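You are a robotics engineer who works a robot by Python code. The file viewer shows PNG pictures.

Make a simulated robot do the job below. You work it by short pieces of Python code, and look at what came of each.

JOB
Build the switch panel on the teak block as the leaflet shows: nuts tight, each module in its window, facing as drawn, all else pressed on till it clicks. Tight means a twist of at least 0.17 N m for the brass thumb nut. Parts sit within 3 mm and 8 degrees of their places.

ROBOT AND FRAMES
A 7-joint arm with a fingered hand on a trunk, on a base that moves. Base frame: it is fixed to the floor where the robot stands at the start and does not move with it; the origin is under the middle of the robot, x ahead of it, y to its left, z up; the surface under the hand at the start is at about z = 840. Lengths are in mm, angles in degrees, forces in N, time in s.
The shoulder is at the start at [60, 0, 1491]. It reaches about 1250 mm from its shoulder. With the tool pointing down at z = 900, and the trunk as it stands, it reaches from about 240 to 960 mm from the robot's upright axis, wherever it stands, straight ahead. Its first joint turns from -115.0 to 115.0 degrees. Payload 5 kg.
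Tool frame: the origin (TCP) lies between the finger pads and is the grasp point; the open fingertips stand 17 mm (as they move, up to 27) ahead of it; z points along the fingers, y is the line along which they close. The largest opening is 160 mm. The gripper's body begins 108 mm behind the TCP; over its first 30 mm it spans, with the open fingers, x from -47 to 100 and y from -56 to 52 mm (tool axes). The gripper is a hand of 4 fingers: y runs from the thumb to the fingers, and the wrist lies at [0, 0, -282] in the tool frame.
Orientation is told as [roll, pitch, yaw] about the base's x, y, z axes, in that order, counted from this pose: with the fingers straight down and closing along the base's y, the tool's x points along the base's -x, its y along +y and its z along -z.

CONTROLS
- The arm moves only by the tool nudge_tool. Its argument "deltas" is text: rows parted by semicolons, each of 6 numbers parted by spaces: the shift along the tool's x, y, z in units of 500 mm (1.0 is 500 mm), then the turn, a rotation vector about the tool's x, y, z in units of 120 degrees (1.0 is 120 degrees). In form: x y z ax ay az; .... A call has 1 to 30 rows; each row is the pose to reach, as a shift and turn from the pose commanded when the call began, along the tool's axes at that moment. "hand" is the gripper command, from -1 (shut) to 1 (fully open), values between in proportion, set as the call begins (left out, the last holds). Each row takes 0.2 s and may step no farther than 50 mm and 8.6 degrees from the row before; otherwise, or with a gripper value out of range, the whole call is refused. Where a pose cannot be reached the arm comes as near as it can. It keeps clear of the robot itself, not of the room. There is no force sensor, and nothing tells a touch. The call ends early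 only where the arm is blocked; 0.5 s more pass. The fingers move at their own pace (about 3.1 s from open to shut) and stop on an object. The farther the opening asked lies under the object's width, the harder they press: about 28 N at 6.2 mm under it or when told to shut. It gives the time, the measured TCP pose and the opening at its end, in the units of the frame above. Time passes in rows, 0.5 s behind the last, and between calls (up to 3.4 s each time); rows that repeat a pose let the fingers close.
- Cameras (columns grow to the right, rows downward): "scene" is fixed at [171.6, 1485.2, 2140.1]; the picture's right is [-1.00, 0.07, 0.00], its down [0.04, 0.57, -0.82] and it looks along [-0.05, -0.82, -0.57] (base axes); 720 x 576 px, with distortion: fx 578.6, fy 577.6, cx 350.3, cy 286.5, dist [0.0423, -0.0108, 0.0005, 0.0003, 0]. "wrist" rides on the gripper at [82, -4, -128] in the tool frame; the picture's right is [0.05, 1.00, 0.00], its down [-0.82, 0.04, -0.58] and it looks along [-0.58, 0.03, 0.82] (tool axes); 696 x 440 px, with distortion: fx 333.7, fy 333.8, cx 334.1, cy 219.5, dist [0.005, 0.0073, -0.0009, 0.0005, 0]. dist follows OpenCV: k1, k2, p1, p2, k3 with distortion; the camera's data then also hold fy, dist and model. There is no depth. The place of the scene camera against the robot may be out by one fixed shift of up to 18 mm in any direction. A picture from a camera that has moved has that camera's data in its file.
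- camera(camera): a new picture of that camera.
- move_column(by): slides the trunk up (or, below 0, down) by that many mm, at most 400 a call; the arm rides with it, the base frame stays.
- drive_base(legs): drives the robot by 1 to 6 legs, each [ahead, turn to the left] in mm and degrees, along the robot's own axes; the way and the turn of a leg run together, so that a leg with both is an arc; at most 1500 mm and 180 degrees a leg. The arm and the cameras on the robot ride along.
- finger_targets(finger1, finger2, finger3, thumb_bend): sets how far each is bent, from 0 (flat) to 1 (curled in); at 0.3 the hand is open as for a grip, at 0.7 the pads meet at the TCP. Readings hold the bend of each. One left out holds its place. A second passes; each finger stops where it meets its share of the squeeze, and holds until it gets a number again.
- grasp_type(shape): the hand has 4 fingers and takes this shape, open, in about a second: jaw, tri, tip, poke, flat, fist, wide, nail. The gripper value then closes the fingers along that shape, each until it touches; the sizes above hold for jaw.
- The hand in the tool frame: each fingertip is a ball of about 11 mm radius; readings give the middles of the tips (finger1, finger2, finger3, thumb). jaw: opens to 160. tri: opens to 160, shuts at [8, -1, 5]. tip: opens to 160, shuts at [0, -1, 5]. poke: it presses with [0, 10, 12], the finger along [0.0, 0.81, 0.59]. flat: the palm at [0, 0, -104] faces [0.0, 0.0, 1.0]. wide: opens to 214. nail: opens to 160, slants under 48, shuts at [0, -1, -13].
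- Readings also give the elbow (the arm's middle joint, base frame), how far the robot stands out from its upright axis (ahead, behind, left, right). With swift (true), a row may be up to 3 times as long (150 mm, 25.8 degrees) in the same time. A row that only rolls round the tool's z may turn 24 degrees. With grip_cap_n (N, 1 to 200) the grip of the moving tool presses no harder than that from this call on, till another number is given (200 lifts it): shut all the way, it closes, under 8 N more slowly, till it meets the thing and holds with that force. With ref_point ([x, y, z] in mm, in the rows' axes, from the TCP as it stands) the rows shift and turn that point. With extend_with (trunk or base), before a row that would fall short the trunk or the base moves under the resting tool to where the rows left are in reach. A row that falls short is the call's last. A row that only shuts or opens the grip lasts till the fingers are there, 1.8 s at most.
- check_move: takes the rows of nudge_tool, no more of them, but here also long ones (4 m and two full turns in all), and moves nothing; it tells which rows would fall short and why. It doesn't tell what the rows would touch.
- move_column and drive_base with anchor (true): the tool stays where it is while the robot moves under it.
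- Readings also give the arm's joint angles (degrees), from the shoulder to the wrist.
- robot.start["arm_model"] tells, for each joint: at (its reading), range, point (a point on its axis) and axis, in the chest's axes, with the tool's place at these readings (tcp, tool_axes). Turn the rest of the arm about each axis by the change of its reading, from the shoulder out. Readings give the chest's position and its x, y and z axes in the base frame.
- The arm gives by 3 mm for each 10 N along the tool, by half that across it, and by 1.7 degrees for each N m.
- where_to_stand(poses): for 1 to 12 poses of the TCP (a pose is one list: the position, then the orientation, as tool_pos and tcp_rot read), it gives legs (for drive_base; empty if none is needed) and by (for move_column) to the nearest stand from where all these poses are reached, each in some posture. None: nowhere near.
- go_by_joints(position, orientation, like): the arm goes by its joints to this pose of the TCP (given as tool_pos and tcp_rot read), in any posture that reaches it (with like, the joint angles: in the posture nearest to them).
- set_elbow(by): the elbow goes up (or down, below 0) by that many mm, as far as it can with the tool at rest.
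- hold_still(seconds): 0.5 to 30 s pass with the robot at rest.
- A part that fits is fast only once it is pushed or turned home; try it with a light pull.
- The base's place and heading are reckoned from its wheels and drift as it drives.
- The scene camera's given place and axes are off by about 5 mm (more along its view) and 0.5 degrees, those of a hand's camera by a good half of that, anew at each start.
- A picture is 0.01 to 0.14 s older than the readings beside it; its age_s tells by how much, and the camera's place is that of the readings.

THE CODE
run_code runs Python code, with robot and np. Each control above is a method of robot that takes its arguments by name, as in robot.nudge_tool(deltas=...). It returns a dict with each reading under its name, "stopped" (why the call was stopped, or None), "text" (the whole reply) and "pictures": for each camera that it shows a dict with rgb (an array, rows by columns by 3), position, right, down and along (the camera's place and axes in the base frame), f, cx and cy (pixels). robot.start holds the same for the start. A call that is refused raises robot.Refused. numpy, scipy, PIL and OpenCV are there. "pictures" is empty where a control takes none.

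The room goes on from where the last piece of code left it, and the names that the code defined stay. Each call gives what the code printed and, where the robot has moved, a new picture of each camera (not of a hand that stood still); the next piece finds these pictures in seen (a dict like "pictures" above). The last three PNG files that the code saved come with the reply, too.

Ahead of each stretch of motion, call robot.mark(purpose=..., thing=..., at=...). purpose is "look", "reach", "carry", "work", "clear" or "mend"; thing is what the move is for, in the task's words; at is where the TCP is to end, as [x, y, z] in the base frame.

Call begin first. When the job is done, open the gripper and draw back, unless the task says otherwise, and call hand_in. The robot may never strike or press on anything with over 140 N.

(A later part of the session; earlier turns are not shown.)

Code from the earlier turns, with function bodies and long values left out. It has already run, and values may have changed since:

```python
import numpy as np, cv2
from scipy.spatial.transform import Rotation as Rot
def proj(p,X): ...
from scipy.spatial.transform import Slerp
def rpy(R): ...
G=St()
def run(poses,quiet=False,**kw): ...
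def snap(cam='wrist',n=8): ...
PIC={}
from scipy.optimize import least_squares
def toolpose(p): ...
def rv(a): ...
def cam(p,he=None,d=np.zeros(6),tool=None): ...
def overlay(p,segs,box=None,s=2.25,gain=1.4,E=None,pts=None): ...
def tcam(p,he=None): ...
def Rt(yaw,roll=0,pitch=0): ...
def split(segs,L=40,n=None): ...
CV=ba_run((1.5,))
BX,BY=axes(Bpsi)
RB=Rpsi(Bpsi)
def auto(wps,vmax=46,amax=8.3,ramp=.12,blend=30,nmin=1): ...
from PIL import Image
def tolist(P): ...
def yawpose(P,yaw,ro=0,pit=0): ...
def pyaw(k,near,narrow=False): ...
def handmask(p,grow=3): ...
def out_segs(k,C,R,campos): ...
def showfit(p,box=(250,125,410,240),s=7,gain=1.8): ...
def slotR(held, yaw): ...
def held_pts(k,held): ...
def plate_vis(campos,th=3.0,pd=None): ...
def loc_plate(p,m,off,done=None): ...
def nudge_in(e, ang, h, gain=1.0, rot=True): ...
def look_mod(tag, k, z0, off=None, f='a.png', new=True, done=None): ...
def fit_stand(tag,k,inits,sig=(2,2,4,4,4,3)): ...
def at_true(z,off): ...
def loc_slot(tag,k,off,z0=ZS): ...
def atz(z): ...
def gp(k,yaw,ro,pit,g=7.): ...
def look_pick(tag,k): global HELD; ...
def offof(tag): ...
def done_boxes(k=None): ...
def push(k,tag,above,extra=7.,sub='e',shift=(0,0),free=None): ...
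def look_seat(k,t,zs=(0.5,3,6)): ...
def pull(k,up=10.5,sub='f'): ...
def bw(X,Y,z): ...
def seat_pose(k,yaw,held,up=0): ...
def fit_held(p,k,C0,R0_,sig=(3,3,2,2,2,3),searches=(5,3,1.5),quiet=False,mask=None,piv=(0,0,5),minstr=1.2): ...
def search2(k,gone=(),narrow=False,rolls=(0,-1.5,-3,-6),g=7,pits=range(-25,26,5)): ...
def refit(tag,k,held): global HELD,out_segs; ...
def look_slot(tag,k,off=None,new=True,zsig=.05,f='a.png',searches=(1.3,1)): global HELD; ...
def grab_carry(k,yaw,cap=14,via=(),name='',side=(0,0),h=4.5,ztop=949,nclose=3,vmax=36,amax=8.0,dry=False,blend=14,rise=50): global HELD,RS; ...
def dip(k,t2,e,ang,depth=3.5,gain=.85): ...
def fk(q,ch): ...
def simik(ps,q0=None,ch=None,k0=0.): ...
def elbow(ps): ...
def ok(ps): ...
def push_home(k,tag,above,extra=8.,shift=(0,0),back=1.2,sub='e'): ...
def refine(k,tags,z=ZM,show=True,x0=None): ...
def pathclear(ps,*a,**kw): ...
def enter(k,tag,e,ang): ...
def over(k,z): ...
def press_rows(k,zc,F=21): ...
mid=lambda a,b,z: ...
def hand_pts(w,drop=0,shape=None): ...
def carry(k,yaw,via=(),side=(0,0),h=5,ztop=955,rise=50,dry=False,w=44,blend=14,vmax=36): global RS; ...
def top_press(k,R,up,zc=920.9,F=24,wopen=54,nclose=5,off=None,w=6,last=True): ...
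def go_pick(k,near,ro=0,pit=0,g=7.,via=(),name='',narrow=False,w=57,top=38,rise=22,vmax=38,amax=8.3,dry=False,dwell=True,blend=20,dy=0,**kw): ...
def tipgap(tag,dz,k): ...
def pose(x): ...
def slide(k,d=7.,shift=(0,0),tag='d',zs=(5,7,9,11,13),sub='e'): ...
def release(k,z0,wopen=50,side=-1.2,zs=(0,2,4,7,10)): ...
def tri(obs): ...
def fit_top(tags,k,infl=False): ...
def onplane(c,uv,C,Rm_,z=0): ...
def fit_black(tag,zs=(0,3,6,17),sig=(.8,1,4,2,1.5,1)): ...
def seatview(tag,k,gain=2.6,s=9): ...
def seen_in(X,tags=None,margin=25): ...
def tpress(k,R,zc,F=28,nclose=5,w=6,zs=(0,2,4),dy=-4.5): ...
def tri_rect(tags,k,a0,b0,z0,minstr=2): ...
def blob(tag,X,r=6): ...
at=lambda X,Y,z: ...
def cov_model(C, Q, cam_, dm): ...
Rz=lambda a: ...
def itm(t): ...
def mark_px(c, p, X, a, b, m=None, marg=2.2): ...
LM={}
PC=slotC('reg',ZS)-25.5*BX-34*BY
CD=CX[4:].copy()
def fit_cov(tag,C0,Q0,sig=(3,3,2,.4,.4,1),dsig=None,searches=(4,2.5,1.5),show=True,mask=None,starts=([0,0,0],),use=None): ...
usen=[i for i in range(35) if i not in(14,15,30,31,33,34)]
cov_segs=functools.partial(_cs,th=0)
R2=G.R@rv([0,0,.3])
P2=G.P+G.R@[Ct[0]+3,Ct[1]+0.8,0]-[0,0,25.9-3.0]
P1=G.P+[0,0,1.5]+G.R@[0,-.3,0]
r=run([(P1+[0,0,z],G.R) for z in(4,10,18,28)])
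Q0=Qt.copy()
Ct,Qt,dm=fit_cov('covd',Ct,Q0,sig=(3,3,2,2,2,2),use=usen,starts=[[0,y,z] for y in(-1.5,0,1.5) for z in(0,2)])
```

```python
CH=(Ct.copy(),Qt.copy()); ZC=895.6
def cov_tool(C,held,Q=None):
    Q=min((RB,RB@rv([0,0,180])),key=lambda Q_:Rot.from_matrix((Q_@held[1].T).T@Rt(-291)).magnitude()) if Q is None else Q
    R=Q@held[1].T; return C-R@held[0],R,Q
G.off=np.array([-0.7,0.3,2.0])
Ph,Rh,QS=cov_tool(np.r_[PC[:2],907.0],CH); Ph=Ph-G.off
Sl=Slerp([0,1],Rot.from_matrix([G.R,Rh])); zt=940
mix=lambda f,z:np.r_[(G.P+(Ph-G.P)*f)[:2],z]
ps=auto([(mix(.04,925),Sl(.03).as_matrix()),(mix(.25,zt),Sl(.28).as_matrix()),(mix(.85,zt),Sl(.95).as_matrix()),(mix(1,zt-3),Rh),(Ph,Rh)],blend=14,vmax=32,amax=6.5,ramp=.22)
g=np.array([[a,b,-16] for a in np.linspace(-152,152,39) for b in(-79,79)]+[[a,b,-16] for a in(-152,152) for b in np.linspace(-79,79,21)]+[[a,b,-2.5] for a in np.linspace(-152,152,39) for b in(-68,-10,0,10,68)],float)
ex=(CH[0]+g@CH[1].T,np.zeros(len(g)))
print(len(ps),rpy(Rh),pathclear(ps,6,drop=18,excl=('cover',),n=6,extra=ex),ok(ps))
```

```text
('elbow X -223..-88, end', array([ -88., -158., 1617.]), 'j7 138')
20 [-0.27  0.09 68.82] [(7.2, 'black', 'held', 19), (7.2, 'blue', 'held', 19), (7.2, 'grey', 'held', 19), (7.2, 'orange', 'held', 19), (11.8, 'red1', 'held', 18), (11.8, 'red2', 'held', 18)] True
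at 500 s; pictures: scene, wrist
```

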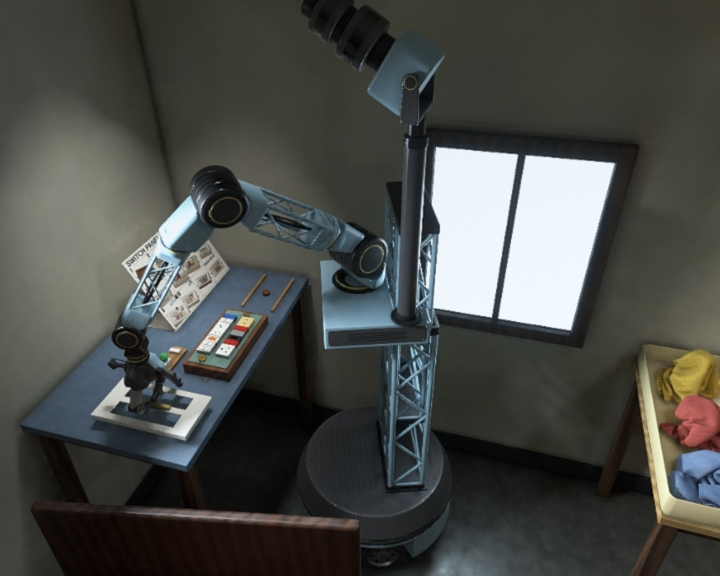

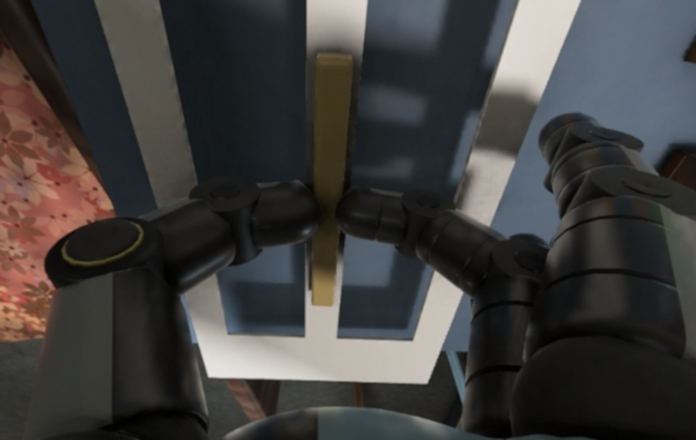

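```python
r=run(ps); G.yaw=-291; print(r['fingertips'])
def cov_mask(p,held,extra=1.0):
    t=tcam(p); C,Q=held; P=lambda a,b,z=0:C+Q@[a,b,z]; m=np.ones((440,696),np.uint8)
    sx=np.sign((Q.T@(t['position']-C))[0])
    for s in(-1,1):
        pts=proj(t,np.array([P(a,b) for a,b in((-102,s*10.5),(102,s*10.5),(102,s*57.5),(-102,s*57.5))])); cv2.fillConvexPoly(m,np.round(pts).astype(np.int32),0)
    return m>0
def loc_marks(tag,off,m=None,names=None,quiet=False):
    p=PIC[tag]; m=handmask(p,2) if m is None else m; d0=np.r_[p['cmd'][0]-toolpose(p)[0]+off,0,0,0]; d=d0.copy()
    for it in range(3):
        c=cam(p,None,d); U=[(n,mark_px(c,p,X,a,b,m,marg=1.8 if it else 2.6)) for n,(X,a,b) in LM.items() if names is None or n in names]; U=[(n,u) for n,u in U if u is not None]
        def f(d):
            r=np.concatenate([np.ravel(proj(cam(p,None,d),LM[n][0]))-u for n,u in U])/.25
            return np.r_[np.sign(r)*np.sqrt(2*np.log1p(r*r/2)),(d-d0)/np.array([2,2,1.5,.12,.12,.4])]
        d=least_squares(f,d).x
    c=CV[tag]=cam(p,None,d); c['d']=d
    if not quiet: print(tag,'true-cmd',offof(tag),'rot',d[3:],{n:np.round(np.ravel(proj(c,LM[n][0]))-u,1).tolist() for n,u in U})
    return c
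def look_cov(tag,off,new=True,f='a.png'):
    global CH
    if new: PIC[tag]=snap('wrist',20)
    C,Q,_=fit_cov(tag,*CH,sig=(2,2,2,1.5,1.5,1.5),use=usen,searches=(2.5,1.5,1.2),show=False); CH=(C,Q); S=G.S
    c=loc_marks(tag,off); Pt,Rl=c['T']; e=RB.T@(Pt+Rl@C-np.r_[PC[:2],ZC]); ang=Rot.from_matrix(Rl@Q@QS.T).as_rotvec(degrees=True)@RB
    print('cover vs seat',e,'tilt',ang)
    rows=[(PC+RB@[-101.6,s*y,1],PC+RB@[101.6,s*y,1]) for s in(-1,1) for y in(10.95,57.05)]
    overlay(c,split(rows,n=4),(120,0,580,400),3,1.2).save(f); return c,e,ang
c,e,ang=look_cov('cove',np.array(r['tool_pos'])-G.P+[.3,-1,.5])
```

```text
t=504.6 pos [496.4, -68.3, 912.5] rot [-0.3, 0.1, 68.7] w 4.6 err [-0.5  0.1  3.4] aerr [-0.  -0.  -0.1] stopped None
[[29.4, 96.5, 4.3], [-0.5, 10.9, -11.7], [-30.4, 99.9, 3.2], [0.0, -17.6, -12.9]]
cove cover in tool [-3.95 -1.54  4.6 ] turn [-0.19  0.44 -0.02] med [0.26] n 456 sd [0.15 0.02 0.03 0.03 0.03 0.02] 
cove true-cmd [ 0.53 -0.37  2.93] rot [ 0.03 -0.07 -0.02] {'w1': [-0.0, -0.0], 'w2': [0.1, 0.2], 'w4': [0.8, 0.8], 'red1': [-1.5, 2.2], 'red2': [0.1, -1.1], 'y2': [-0.0, -0.2], 'p1': [-0.0, 0.0], 'p2': [-0.1, 0.0], 'p3': [-0.1, -0.1]}
cover vs seat [-0.37  1.4  11.84] tilt [-0.27 -0.36 -0.11]
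at 505 s; pictures: scene, wrist, a.png
```

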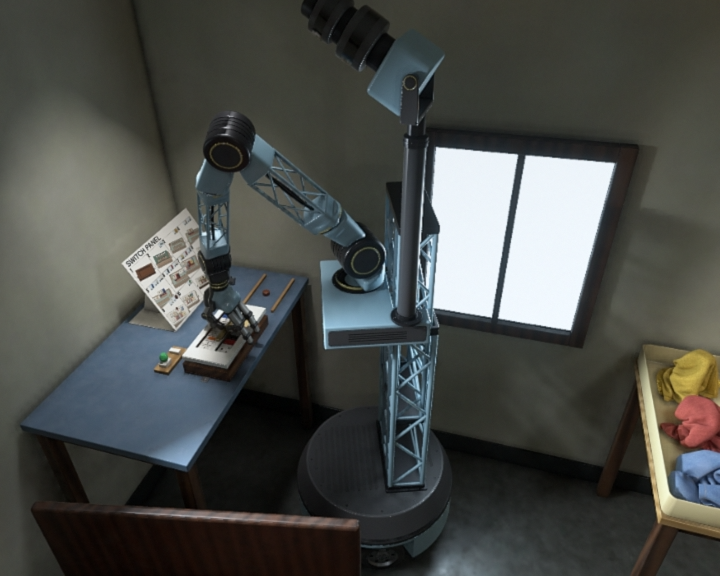

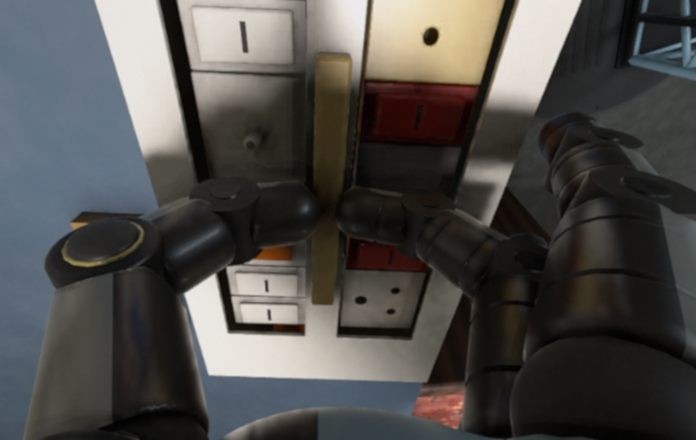

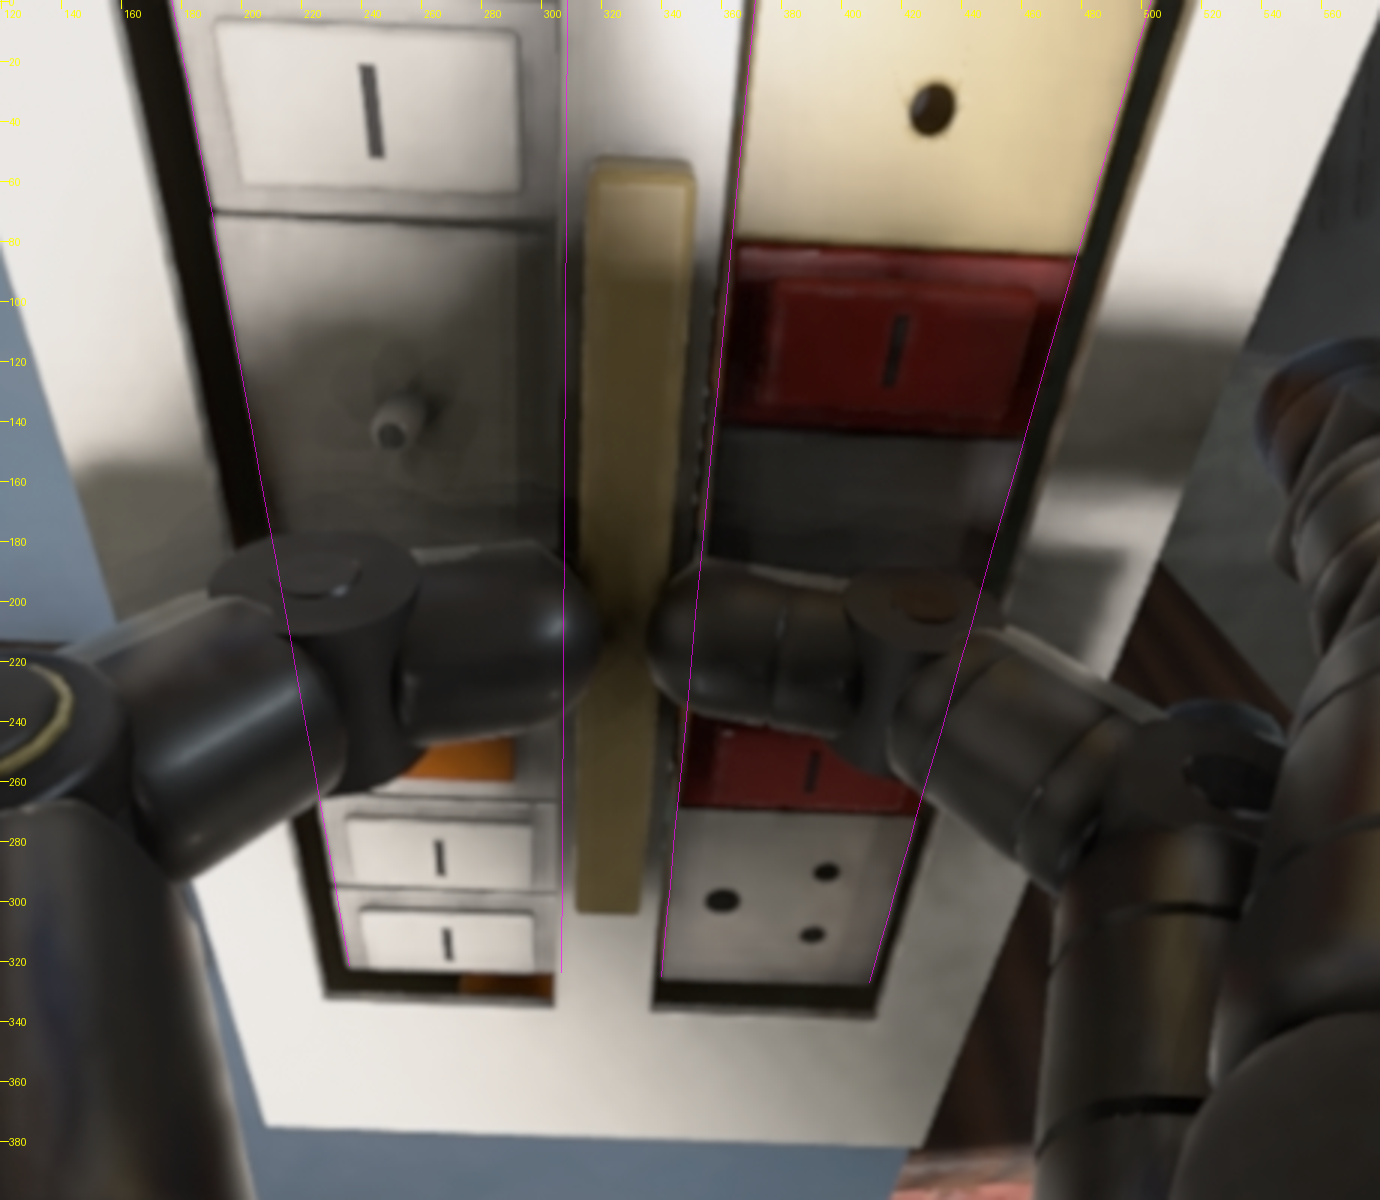

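```python
def cov_move(e,ang,h,gain=.9,rg=(.8,.8,.9)):
    dR=rv(-(RB@(ang*rg))); cen=G.P+G.R@CH[0]; R2=dR@G.R
    return cen+RB@np.array([-e[0]*gain,-e[1]*gain,h-e[2]])-R2@CH[0],R2
usen=[i for i in range(35) if i not in(14,15,30,31,33)]
c,e,ang=look_cov('cove',offof('cove'),new=False)
P2,R2=cov_move(e,ang,7.2)
r=run([(P2+[0,0,2],R2),(P2,R2)])
c,e,ang=look_cov('covf',offof('cove'))
```

```text
cove cover in tool [-4.54 -1.54  4.69] turn [-0.03  0.11 -0.02] med [0.28] n 463 sd [0.05 0.02 0.02 0.03 0.02 0.02] 
cove true-cmd [ 0.54 -0.1   2.67] rot [ 0.05 -0.09 -0.07] {'w1': [-0.1, 0.0], 'w2': [-0.1, 0.2], 'w4': [0.2, 0.1], 'red1': [-1.5, 2.2], 'red2': [0.0, -1.6], 'y2': [-0.1, -1.1], 'p1': [0.0, 0.0], 'p2': [-0.0, -0.0], 'p3': [0.0, -0.1]}
cover vs seat [-1.22  1.32 11.5 ] tilt [-0.29 -0.46 -0.15]
t=505.3 pos [495.8, -67.7, 907.1] rot [-0.7, 0.0, 68.8] w 4.6 err [0.4 1.3 2.3] aerr [-0.3 -0.1 -0.2] stopped None
covf cover in tool [-4.54 -1.51  4.66] turn [ 0.01 -0.01  0.01] med [0.31] n 452 sd [0.05 0.02 0.02 0.03 0.02 0.02] 
covf true-cmd [0.49 0.24 2.87] rot [ 0.09 -0.07 -0.07] {'w1': [-0.1, 0.1], 'w2': [-0.1, 0.0], 'w4': [0.3, 0.0], 'red1': [-0.3, 0.3], 'red2': [0.0, -1.6], 'y2': [-0.1, -1.2], 'p1': [0.1, -0.1], 'p2': [0.1, -0.0], 'p3': [0.0, -0.1]}
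cover vs seat [-0.39 -0.04  7.4 ] tilt [ 0.19 -0.35 -0.17]
at 505 s; pictures: scene, wrist, a.png
```

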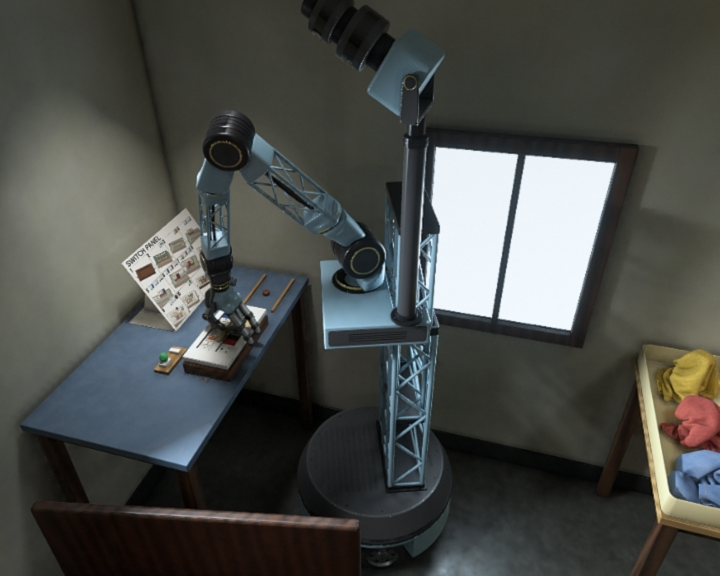

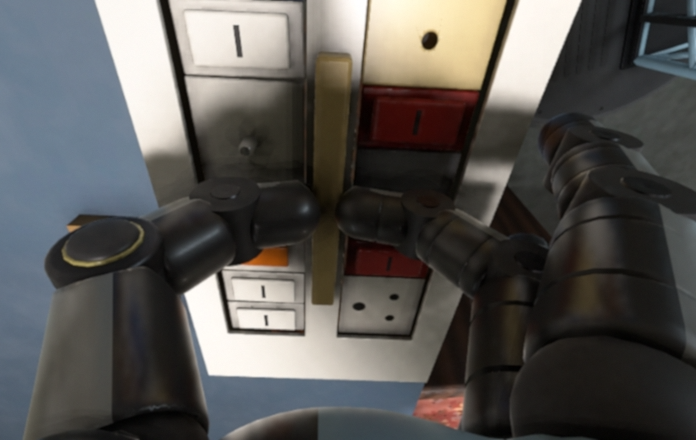

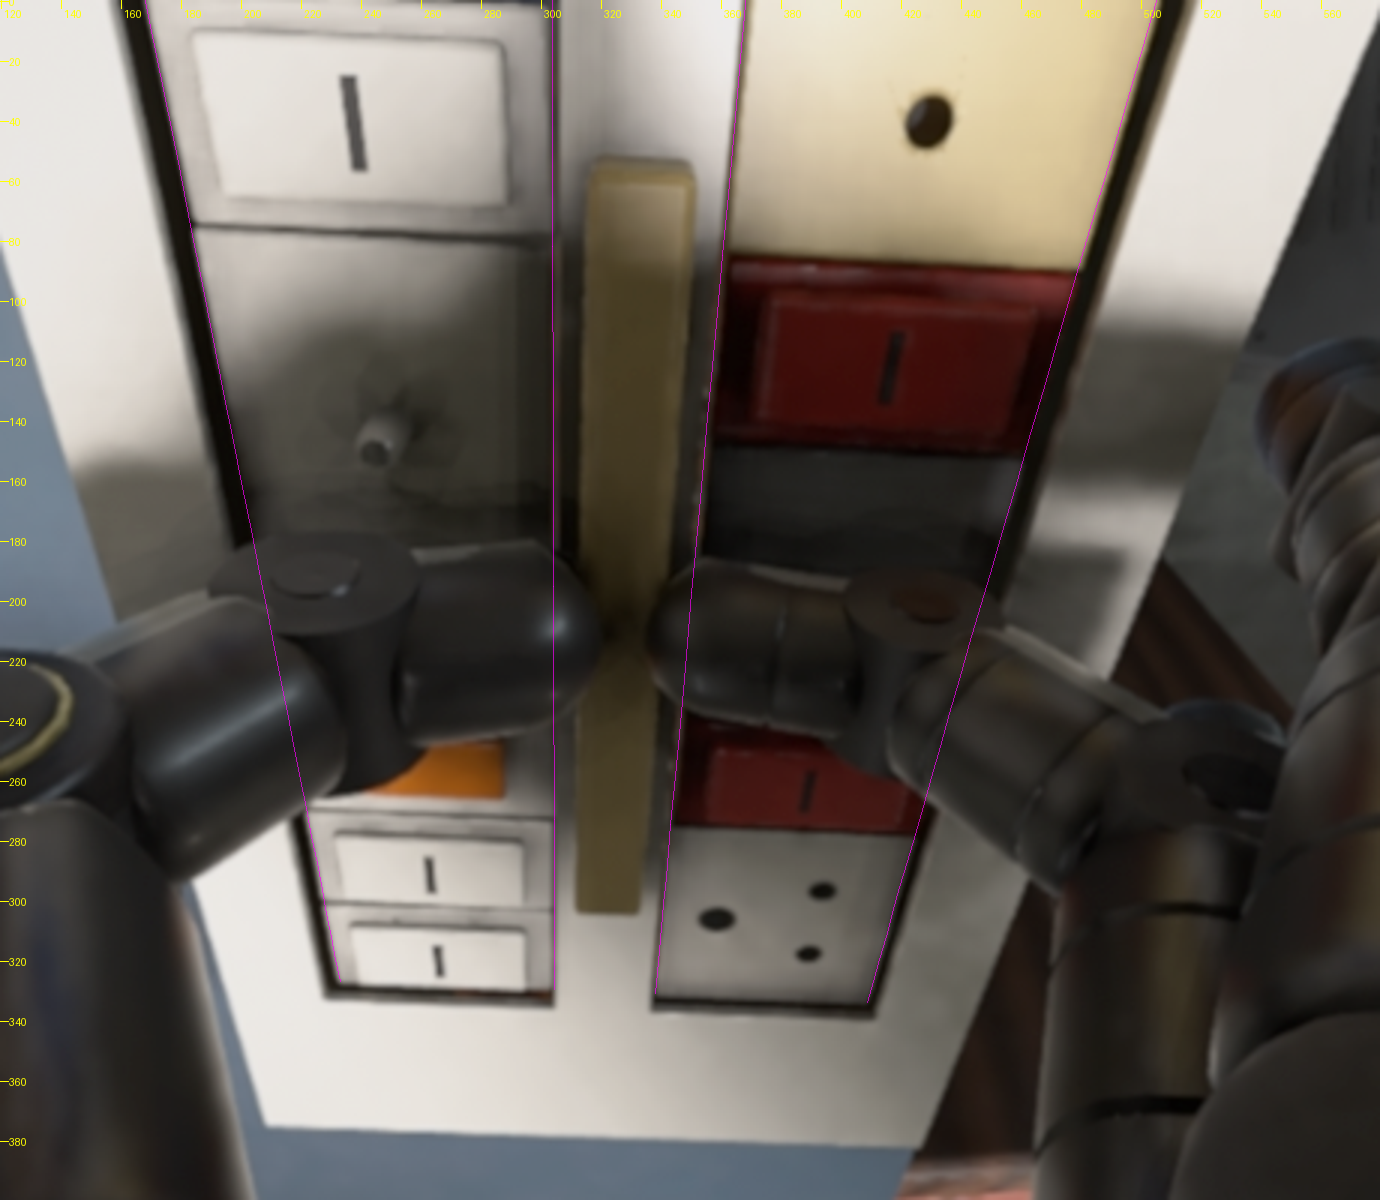

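```python
P2,R2=cov_move(e-[.0,0,0],ang,7.0,gain=.8,rg=(.5,.5,.9))
robot.mark(purpose='work',thing='cover',at=tolist(P2-[0,0,7]))
r=run([(P2,R2),(P2-[0,0,2.5],R2),(P2-[0,0,5.2],R2)]); print(r['fingertips'])
c,e,ang=look_cov('covg',offof('covf'))
```

```text
t=506.8 pos [495.2, -69.3, 902.7] rot [-0.6, -0.5, 69.3] w 4.6 err [-0.1  0.   3.5] aerr [-0.  -0.2  0.2] stopped None
[[29.4, 96.5, 4.3], [-0.5, 10.9, -11.7], [-30.4, 99.9, 3.2], [0.0, -17.6, -12.9]]
covg cover in tool [-4.46 -1.11  4.87] turn [ 0.15 -0.29 -0.37] med [0.5] n 395 sd [0.05 0.02 0.03 0.03 0.02 0.02] 
covg true-cmd [ 0.16 -0.26  2.91] rot [ 0.05 -0.03 -0.02] {'w1': [-0.1, -0.0], 'w2': [-0.1, 0.1], 'w4': [0.1, 0.1], 'red1': [-0.2, 0.0], 'red2': [-0.0, -1.5], 'y2': [0.0, -1.1], 'p1': [0.1, 0.0], 'p2': [0.0, 0.0], 'p3': [0.0, -0.0]}
cover vs seat [ 0.54 -0.57  1.66] tilt [0.2  0.46 0.69]
at 507 s; pictures: scene, wrist, a.png
```

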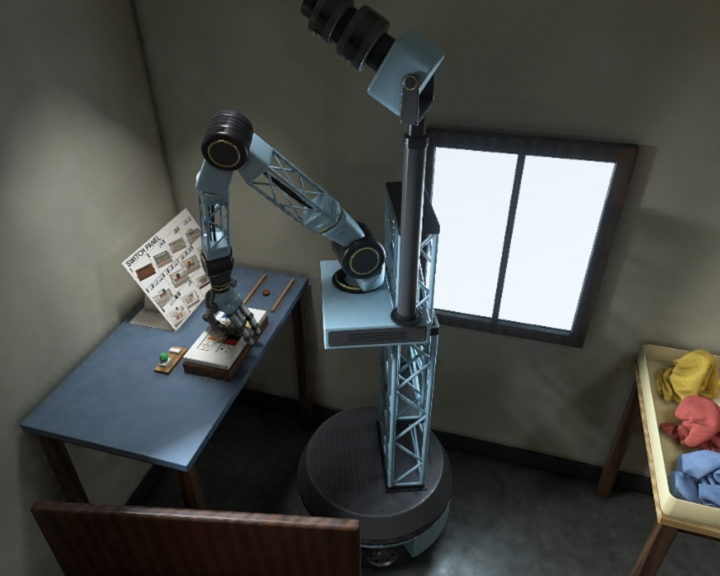

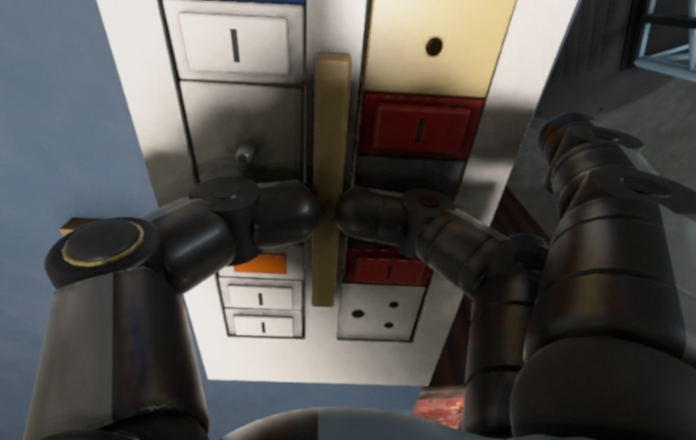

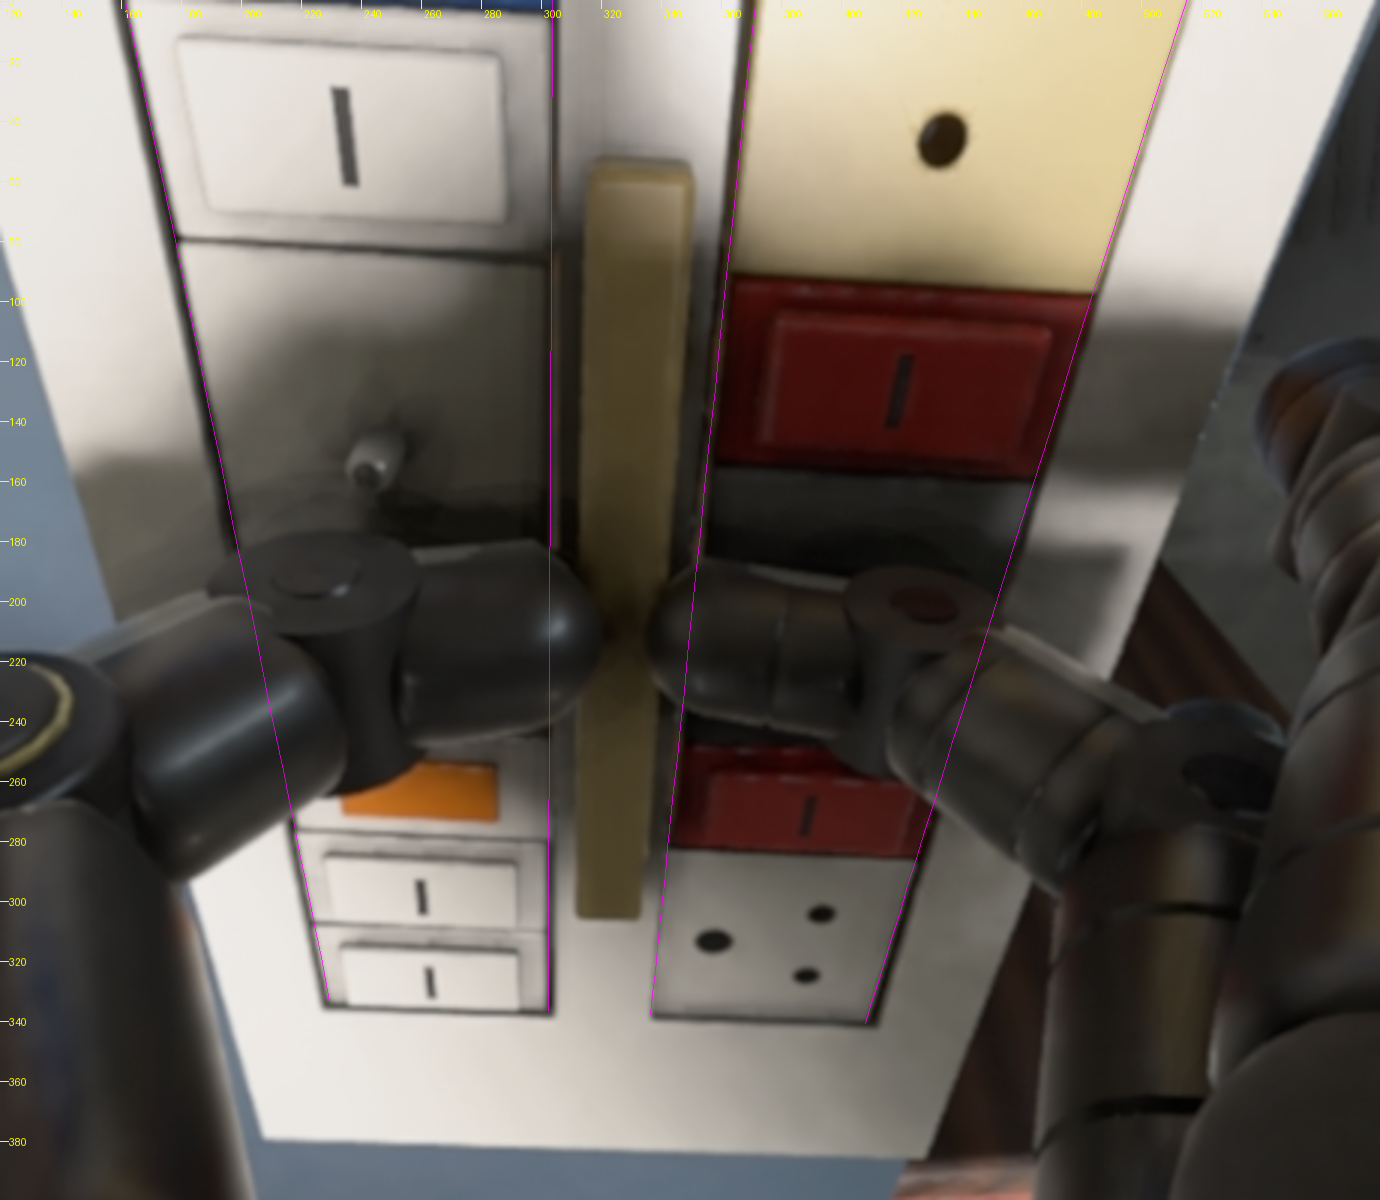

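```python
useo=[0,1,2,3,16,17,18,19,32,33,34]
def look_cov(tag,off,new=True,f='a.png',use=None,searches=(5,2.5,1.5),starts=([0,0,0],)):
    global CH
    if new: PIC[tag]=snap('wrist',20)
    C,Q,_=fit_cov(tag,*CH,sig=(2,2,2,1.5,2,1.5),use=useo if use is None else use,searches=searches,show=False,starts=starts); CH=(C,Q); S=G.S
    c=loc_marks(tag,off,names=['w1','w2','w4','p1','p2','p3','red1','w3','blue'],quiet=True); Pt,Rl=c['T']; e=RB.T@(Pt+Rl@C-np.r_[PC[:2],ZC]); ang=Rot.from_matrix(Rl@Q@QS.T).as_rotvec(degrees=True)@RB
    print('   true-cmd',offof(tag),'hand',rpy(Rl),'cover vs seat',e,'tilt',ang)
    t=tcam(PIC[tag]); overlay(t,cov_segs(C,Q,t['position'],CD)[0],(120,0,580,400),3,1.2).save(f); return c,e,ang
CH0=(np.array([-3.9,-1.53,4.6]),CH[1].copy())
for t in('covd','cove','covf','covg'):
    CH=CH0
    if t=='covd': fit_cov(t,*CH,sig=(2,2,2,1.5,2,1.5),use=useo,searches=(5,2.5,1.5),show=False)
    else: c,e,ang=look_cov(t,offof(t),new=False)
```

```text
covd cover in tool [-3.47 -1.51  4.02] turn [ 0.09 -0.2   0.4 ] med [0.1] n 186 sd [0.05 0.06 0.02 0.07 0.02 0.03] 
cove cover in tool [-4.54 -1.36  4.55] turn [-0.01  0.31  0.34] med [0.09] n 187 sd [0.05 0.06 0.02 0.07 0.02 0.03] 
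   true-cmd [ 0.51 -0.04  2.76] hand [-0.21  0.07 68.6 ] cover vs seat [-1.26  1.09 11.72] tilt [-0.13 -0.54 -0.17]
covf cover in tool [-4.55 -1.36  4.56] turn [-0.04  0.3   0.34] med [0.1] n 188 sd [0.05 0.06 0.02 0.07 0.02 0.03] 
   true-cmd [0.42 0.3  3.  ] hand [-0.69 -0.   68.57] cover vs seat [-0.43 -0.27  7.63] tilt [ 0.32 -0.45 -0.2 ]
covg cover in tool [-4.58 -1.37  4.43] turn [ 0.02 -0.76  0.22] med [0.09] n 185 sd [0.05 0.06 0.02 0.07 0.02 0.03] 
   true-cmd [ 0.16 -0.22  2.94] hand [-0.53 -0.58 69.1 ] cover vs seat [ 0.4  -0.33  2.12] tilt [0.22 1.18 0.46]
at 507 s; pictures: a.png
```

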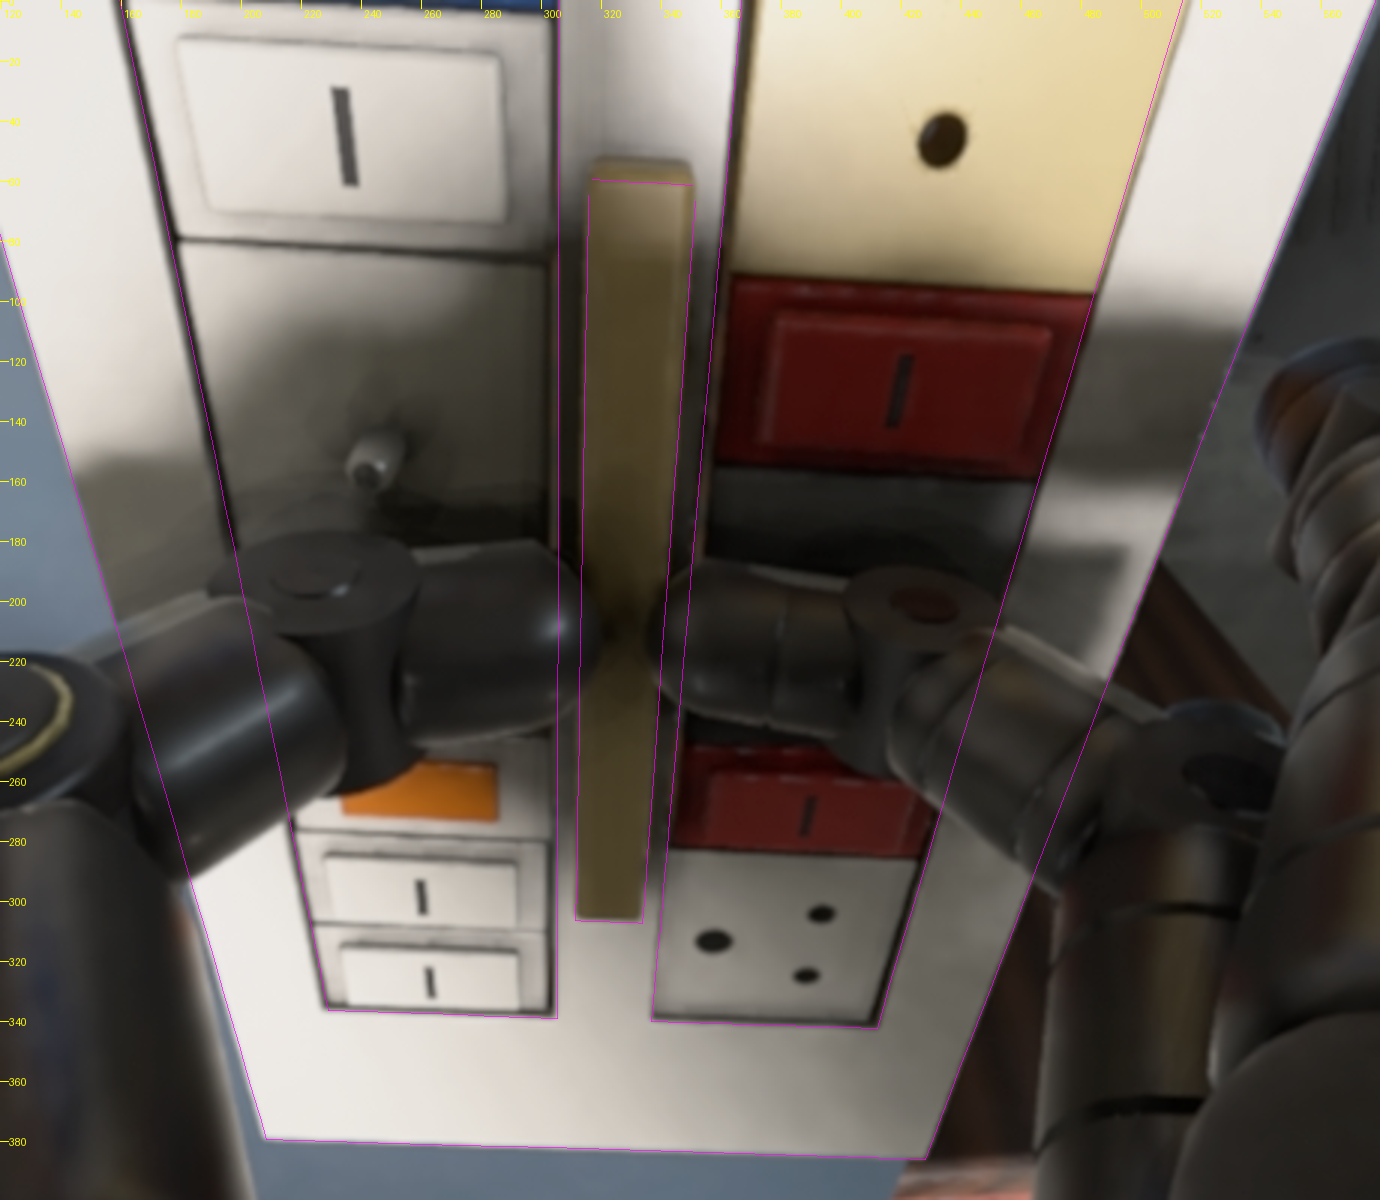

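```python
ims=[]
for t in('covc','covg'):
    CH=CH0; C,Q,_=fit_cov(t,*CH,sig=(2,2,2,1.5,2,1.5),use=[0,1,2,3,16,17,18,19,32,33],searches=(5,2.5,1.5),show=False)
    tc=tcam(PIC[t]); S=cov_segs(C,Q,tc['position'],CD)[0]
    for u in((333,52.5),(333,55),(333,59.5)): print(t,u,onplane(tc,np.array(u),C,Q,0)[0],onplane(tc,np.array(u),C,Q,10.2)[0])
    ims+=[overlay(tc,S,(305,40,365,85),10,1.5),overlay(tc,S,(290,300,365,345),10,1.2)]
I=Image.new('RGB',(1350,900))
for i,im in enumerate(ims): I.paste(im,(600*(i%2),450*(i//2)))
I.save('a.png')
```

```text
covc cover in tool [-3.79 -1.57  3.86] turn [ 0.34 -0.25  0.39] med [0.06] n 178 sd [0.18 0.06 0.03 0.07 0.03 0.03] 
covc (333, 52.5) 61.90371853445286 63.41243189765675
covc (333, 55) 61.106530507314375 62.67738693453999
covc (333, 59.5) 59.65540605055663 61.33938173816988
covg cover in tool [-3.96 -1.39  4.36] turn [ 0.03 -0.85  0.25] med [0.09] n 176 sd [0.19 0.06 0.03 0.07 0.03 0.03] 
covg (333, 52.5) 61.90597408154186 63.304946991189176
covg (333, 55) 61.10293171128209 62.563860325933256
covg (333, 59.5) 59.641421888549125 61.215107780762345
at 507 s; pictures: a.png
```

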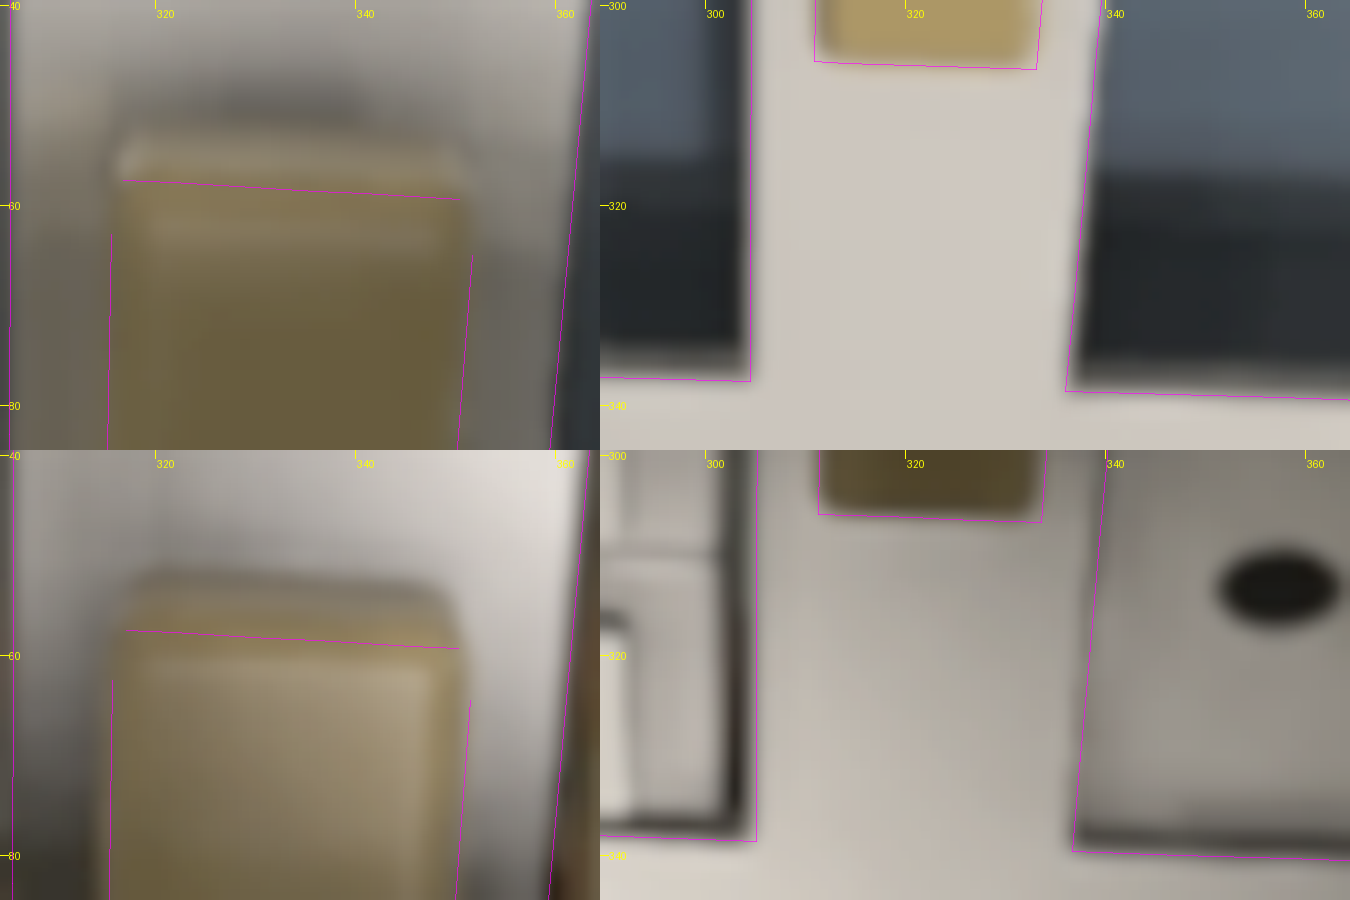

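```python
CD[5]=122; CD[7]=9.5; useo=[0,1,2,3,16,17,18,19,32,33]
CH=CH0; c,e,ang=look_cov('covg',offof('covg'),new=False)
P2,R2=cov_move(np.array([e[0]-.15,e[1],e[2]]),np.array([ang[0],0.5,0.36]),e[2],gain=1,rg=(.5,1,1))
r=run([(P2*.5+G.P*.5+[0,0,1.2],R2),(P2+[0,0,1.0],R2),(P2-[0,0,.8],R2)]); print(r['fingertips'])
c,e,ang=look_cov('covh',offof('covg'))
```

```text
covg cover in tool [-3.78 -1.39  4.34] turn [ 0.03 -0.88  0.27] med [0.1] n 176 sd [0.2  0.06 0.04 0.07 0.04 0.03] 
   true-cmd [ 0.16 -0.22  2.94] hand [-0.53 -0.58 69.1 ] cover vs seat [ 1.2  -0.3   2.21] tilt [0.23 1.3  0.41]
t=507.8 pos [496.6, -67.1, 900.1] rot [-0.2, 0.3, 68.8] w 4.6 err [0.6 1.3 1.7] aerr [-0.2  0.2  0.1] stopped None
[[29.4, 96.5, 4.3], [-0.5, 10.9, -11.7], [-30.4, 99.9, 3.2], [-0.5, -17.3, -13.7]]
covh cover in tool [-3.92 -1.52  4.47] turn [0.12 0.46 0.22] med [0.09] n 178 sd [0.19 0.06 0.03 0.07 0.03 0.03] 
   true-cmd [0.23 1.08 2.47] hand [-0.14  0.12 68.63] cover vs seat [-1.21 -0.29  0.79] tilt [-0.04  0.14 -0.27]
at 508 s; pictures: scene, wrist, a.png
```

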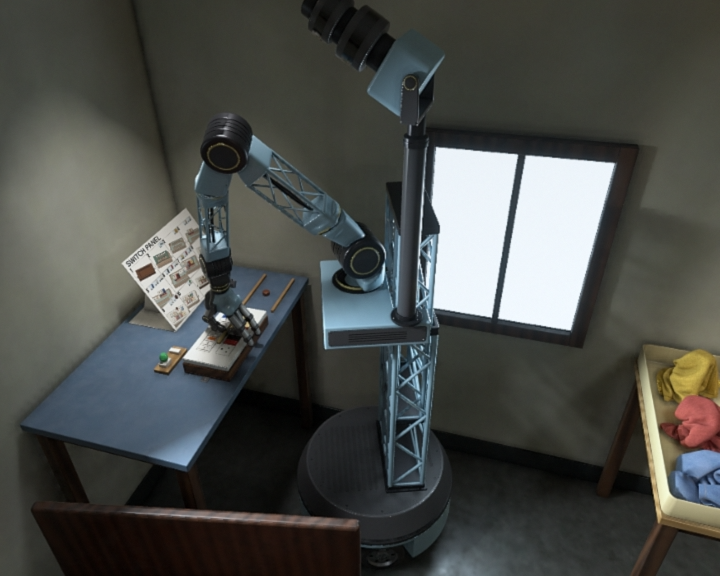

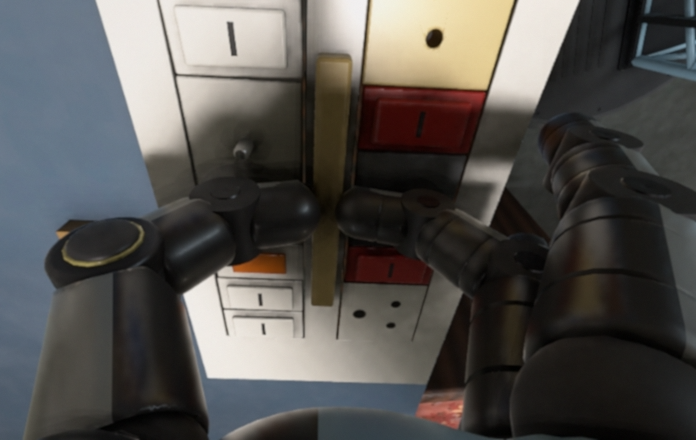

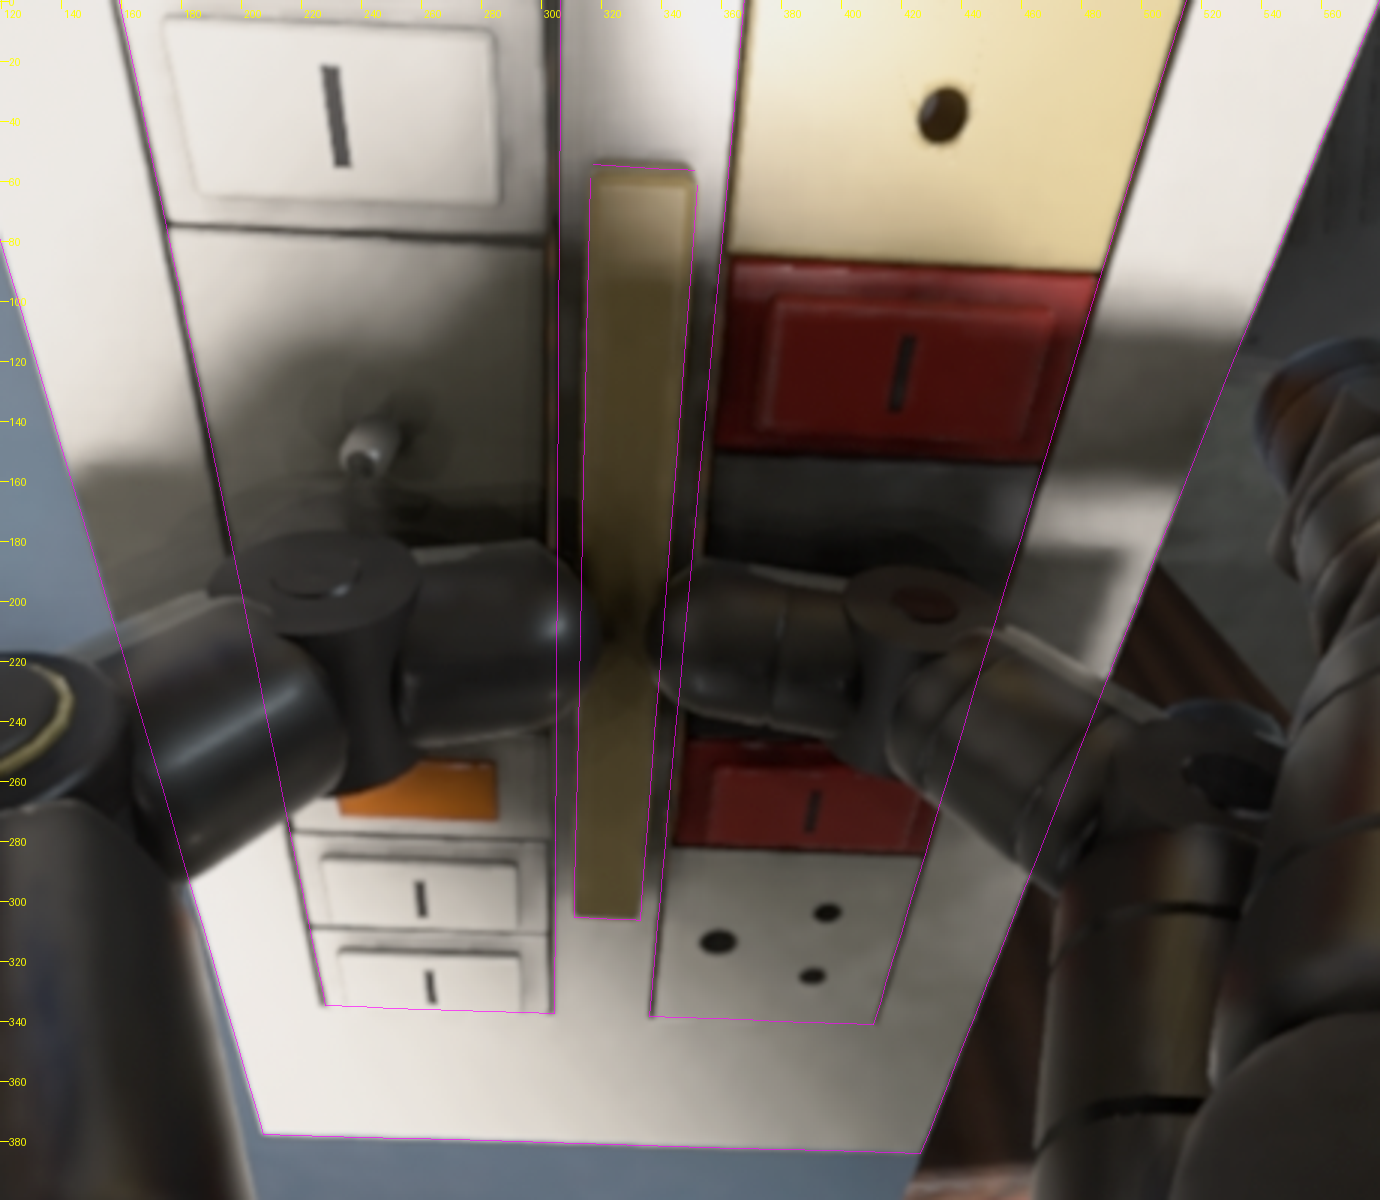

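```python
P3=G.P+0.6*BX; G.free=offof('covh')[2]; Pcov=P3.copy()
r=run([(P3-[0,0,z],G.R) for z in(2,5,8,10,10.3)]); print(r['fingertips'])
c,e,ang=look_cov('covi',np.array(r['tool_pos'])-G.P+[-.3,-.3,.5]); print('force %.0f'%((offof('covi')[2]-G.free)/.3))
```

```text
t=508.8 pos [496.6, -66.5, 896.9] rot [-0.5, 0.1, 68.6] w 8.2 err [0.8 2.4 8.8] aerr [-0.1 -0.2 -0.1] stopped None
[[29.4, 96.5, 4.3], [-0.3, 11.5, -13.3], [-30.4, 99.9, 3.2], [-0.3, -16.2, -15.8]]
covi cover in tool [-4.37 -1.05  2.11] turn [-0.27  0.12 -0.17] med [0.06] n 173 sd [0.19 0.06 0.03 0.07 0.03 0.03] 
   true-cmd [0.94 1.72 9.38] hand [-0.48  0.01 68.57] cover vs seat [-1.93 -0.31 -0.23] tilt [ 0.03  0.13 -0.17]
force 23
at 509 s; pictures: scene, wrist, a.png
```

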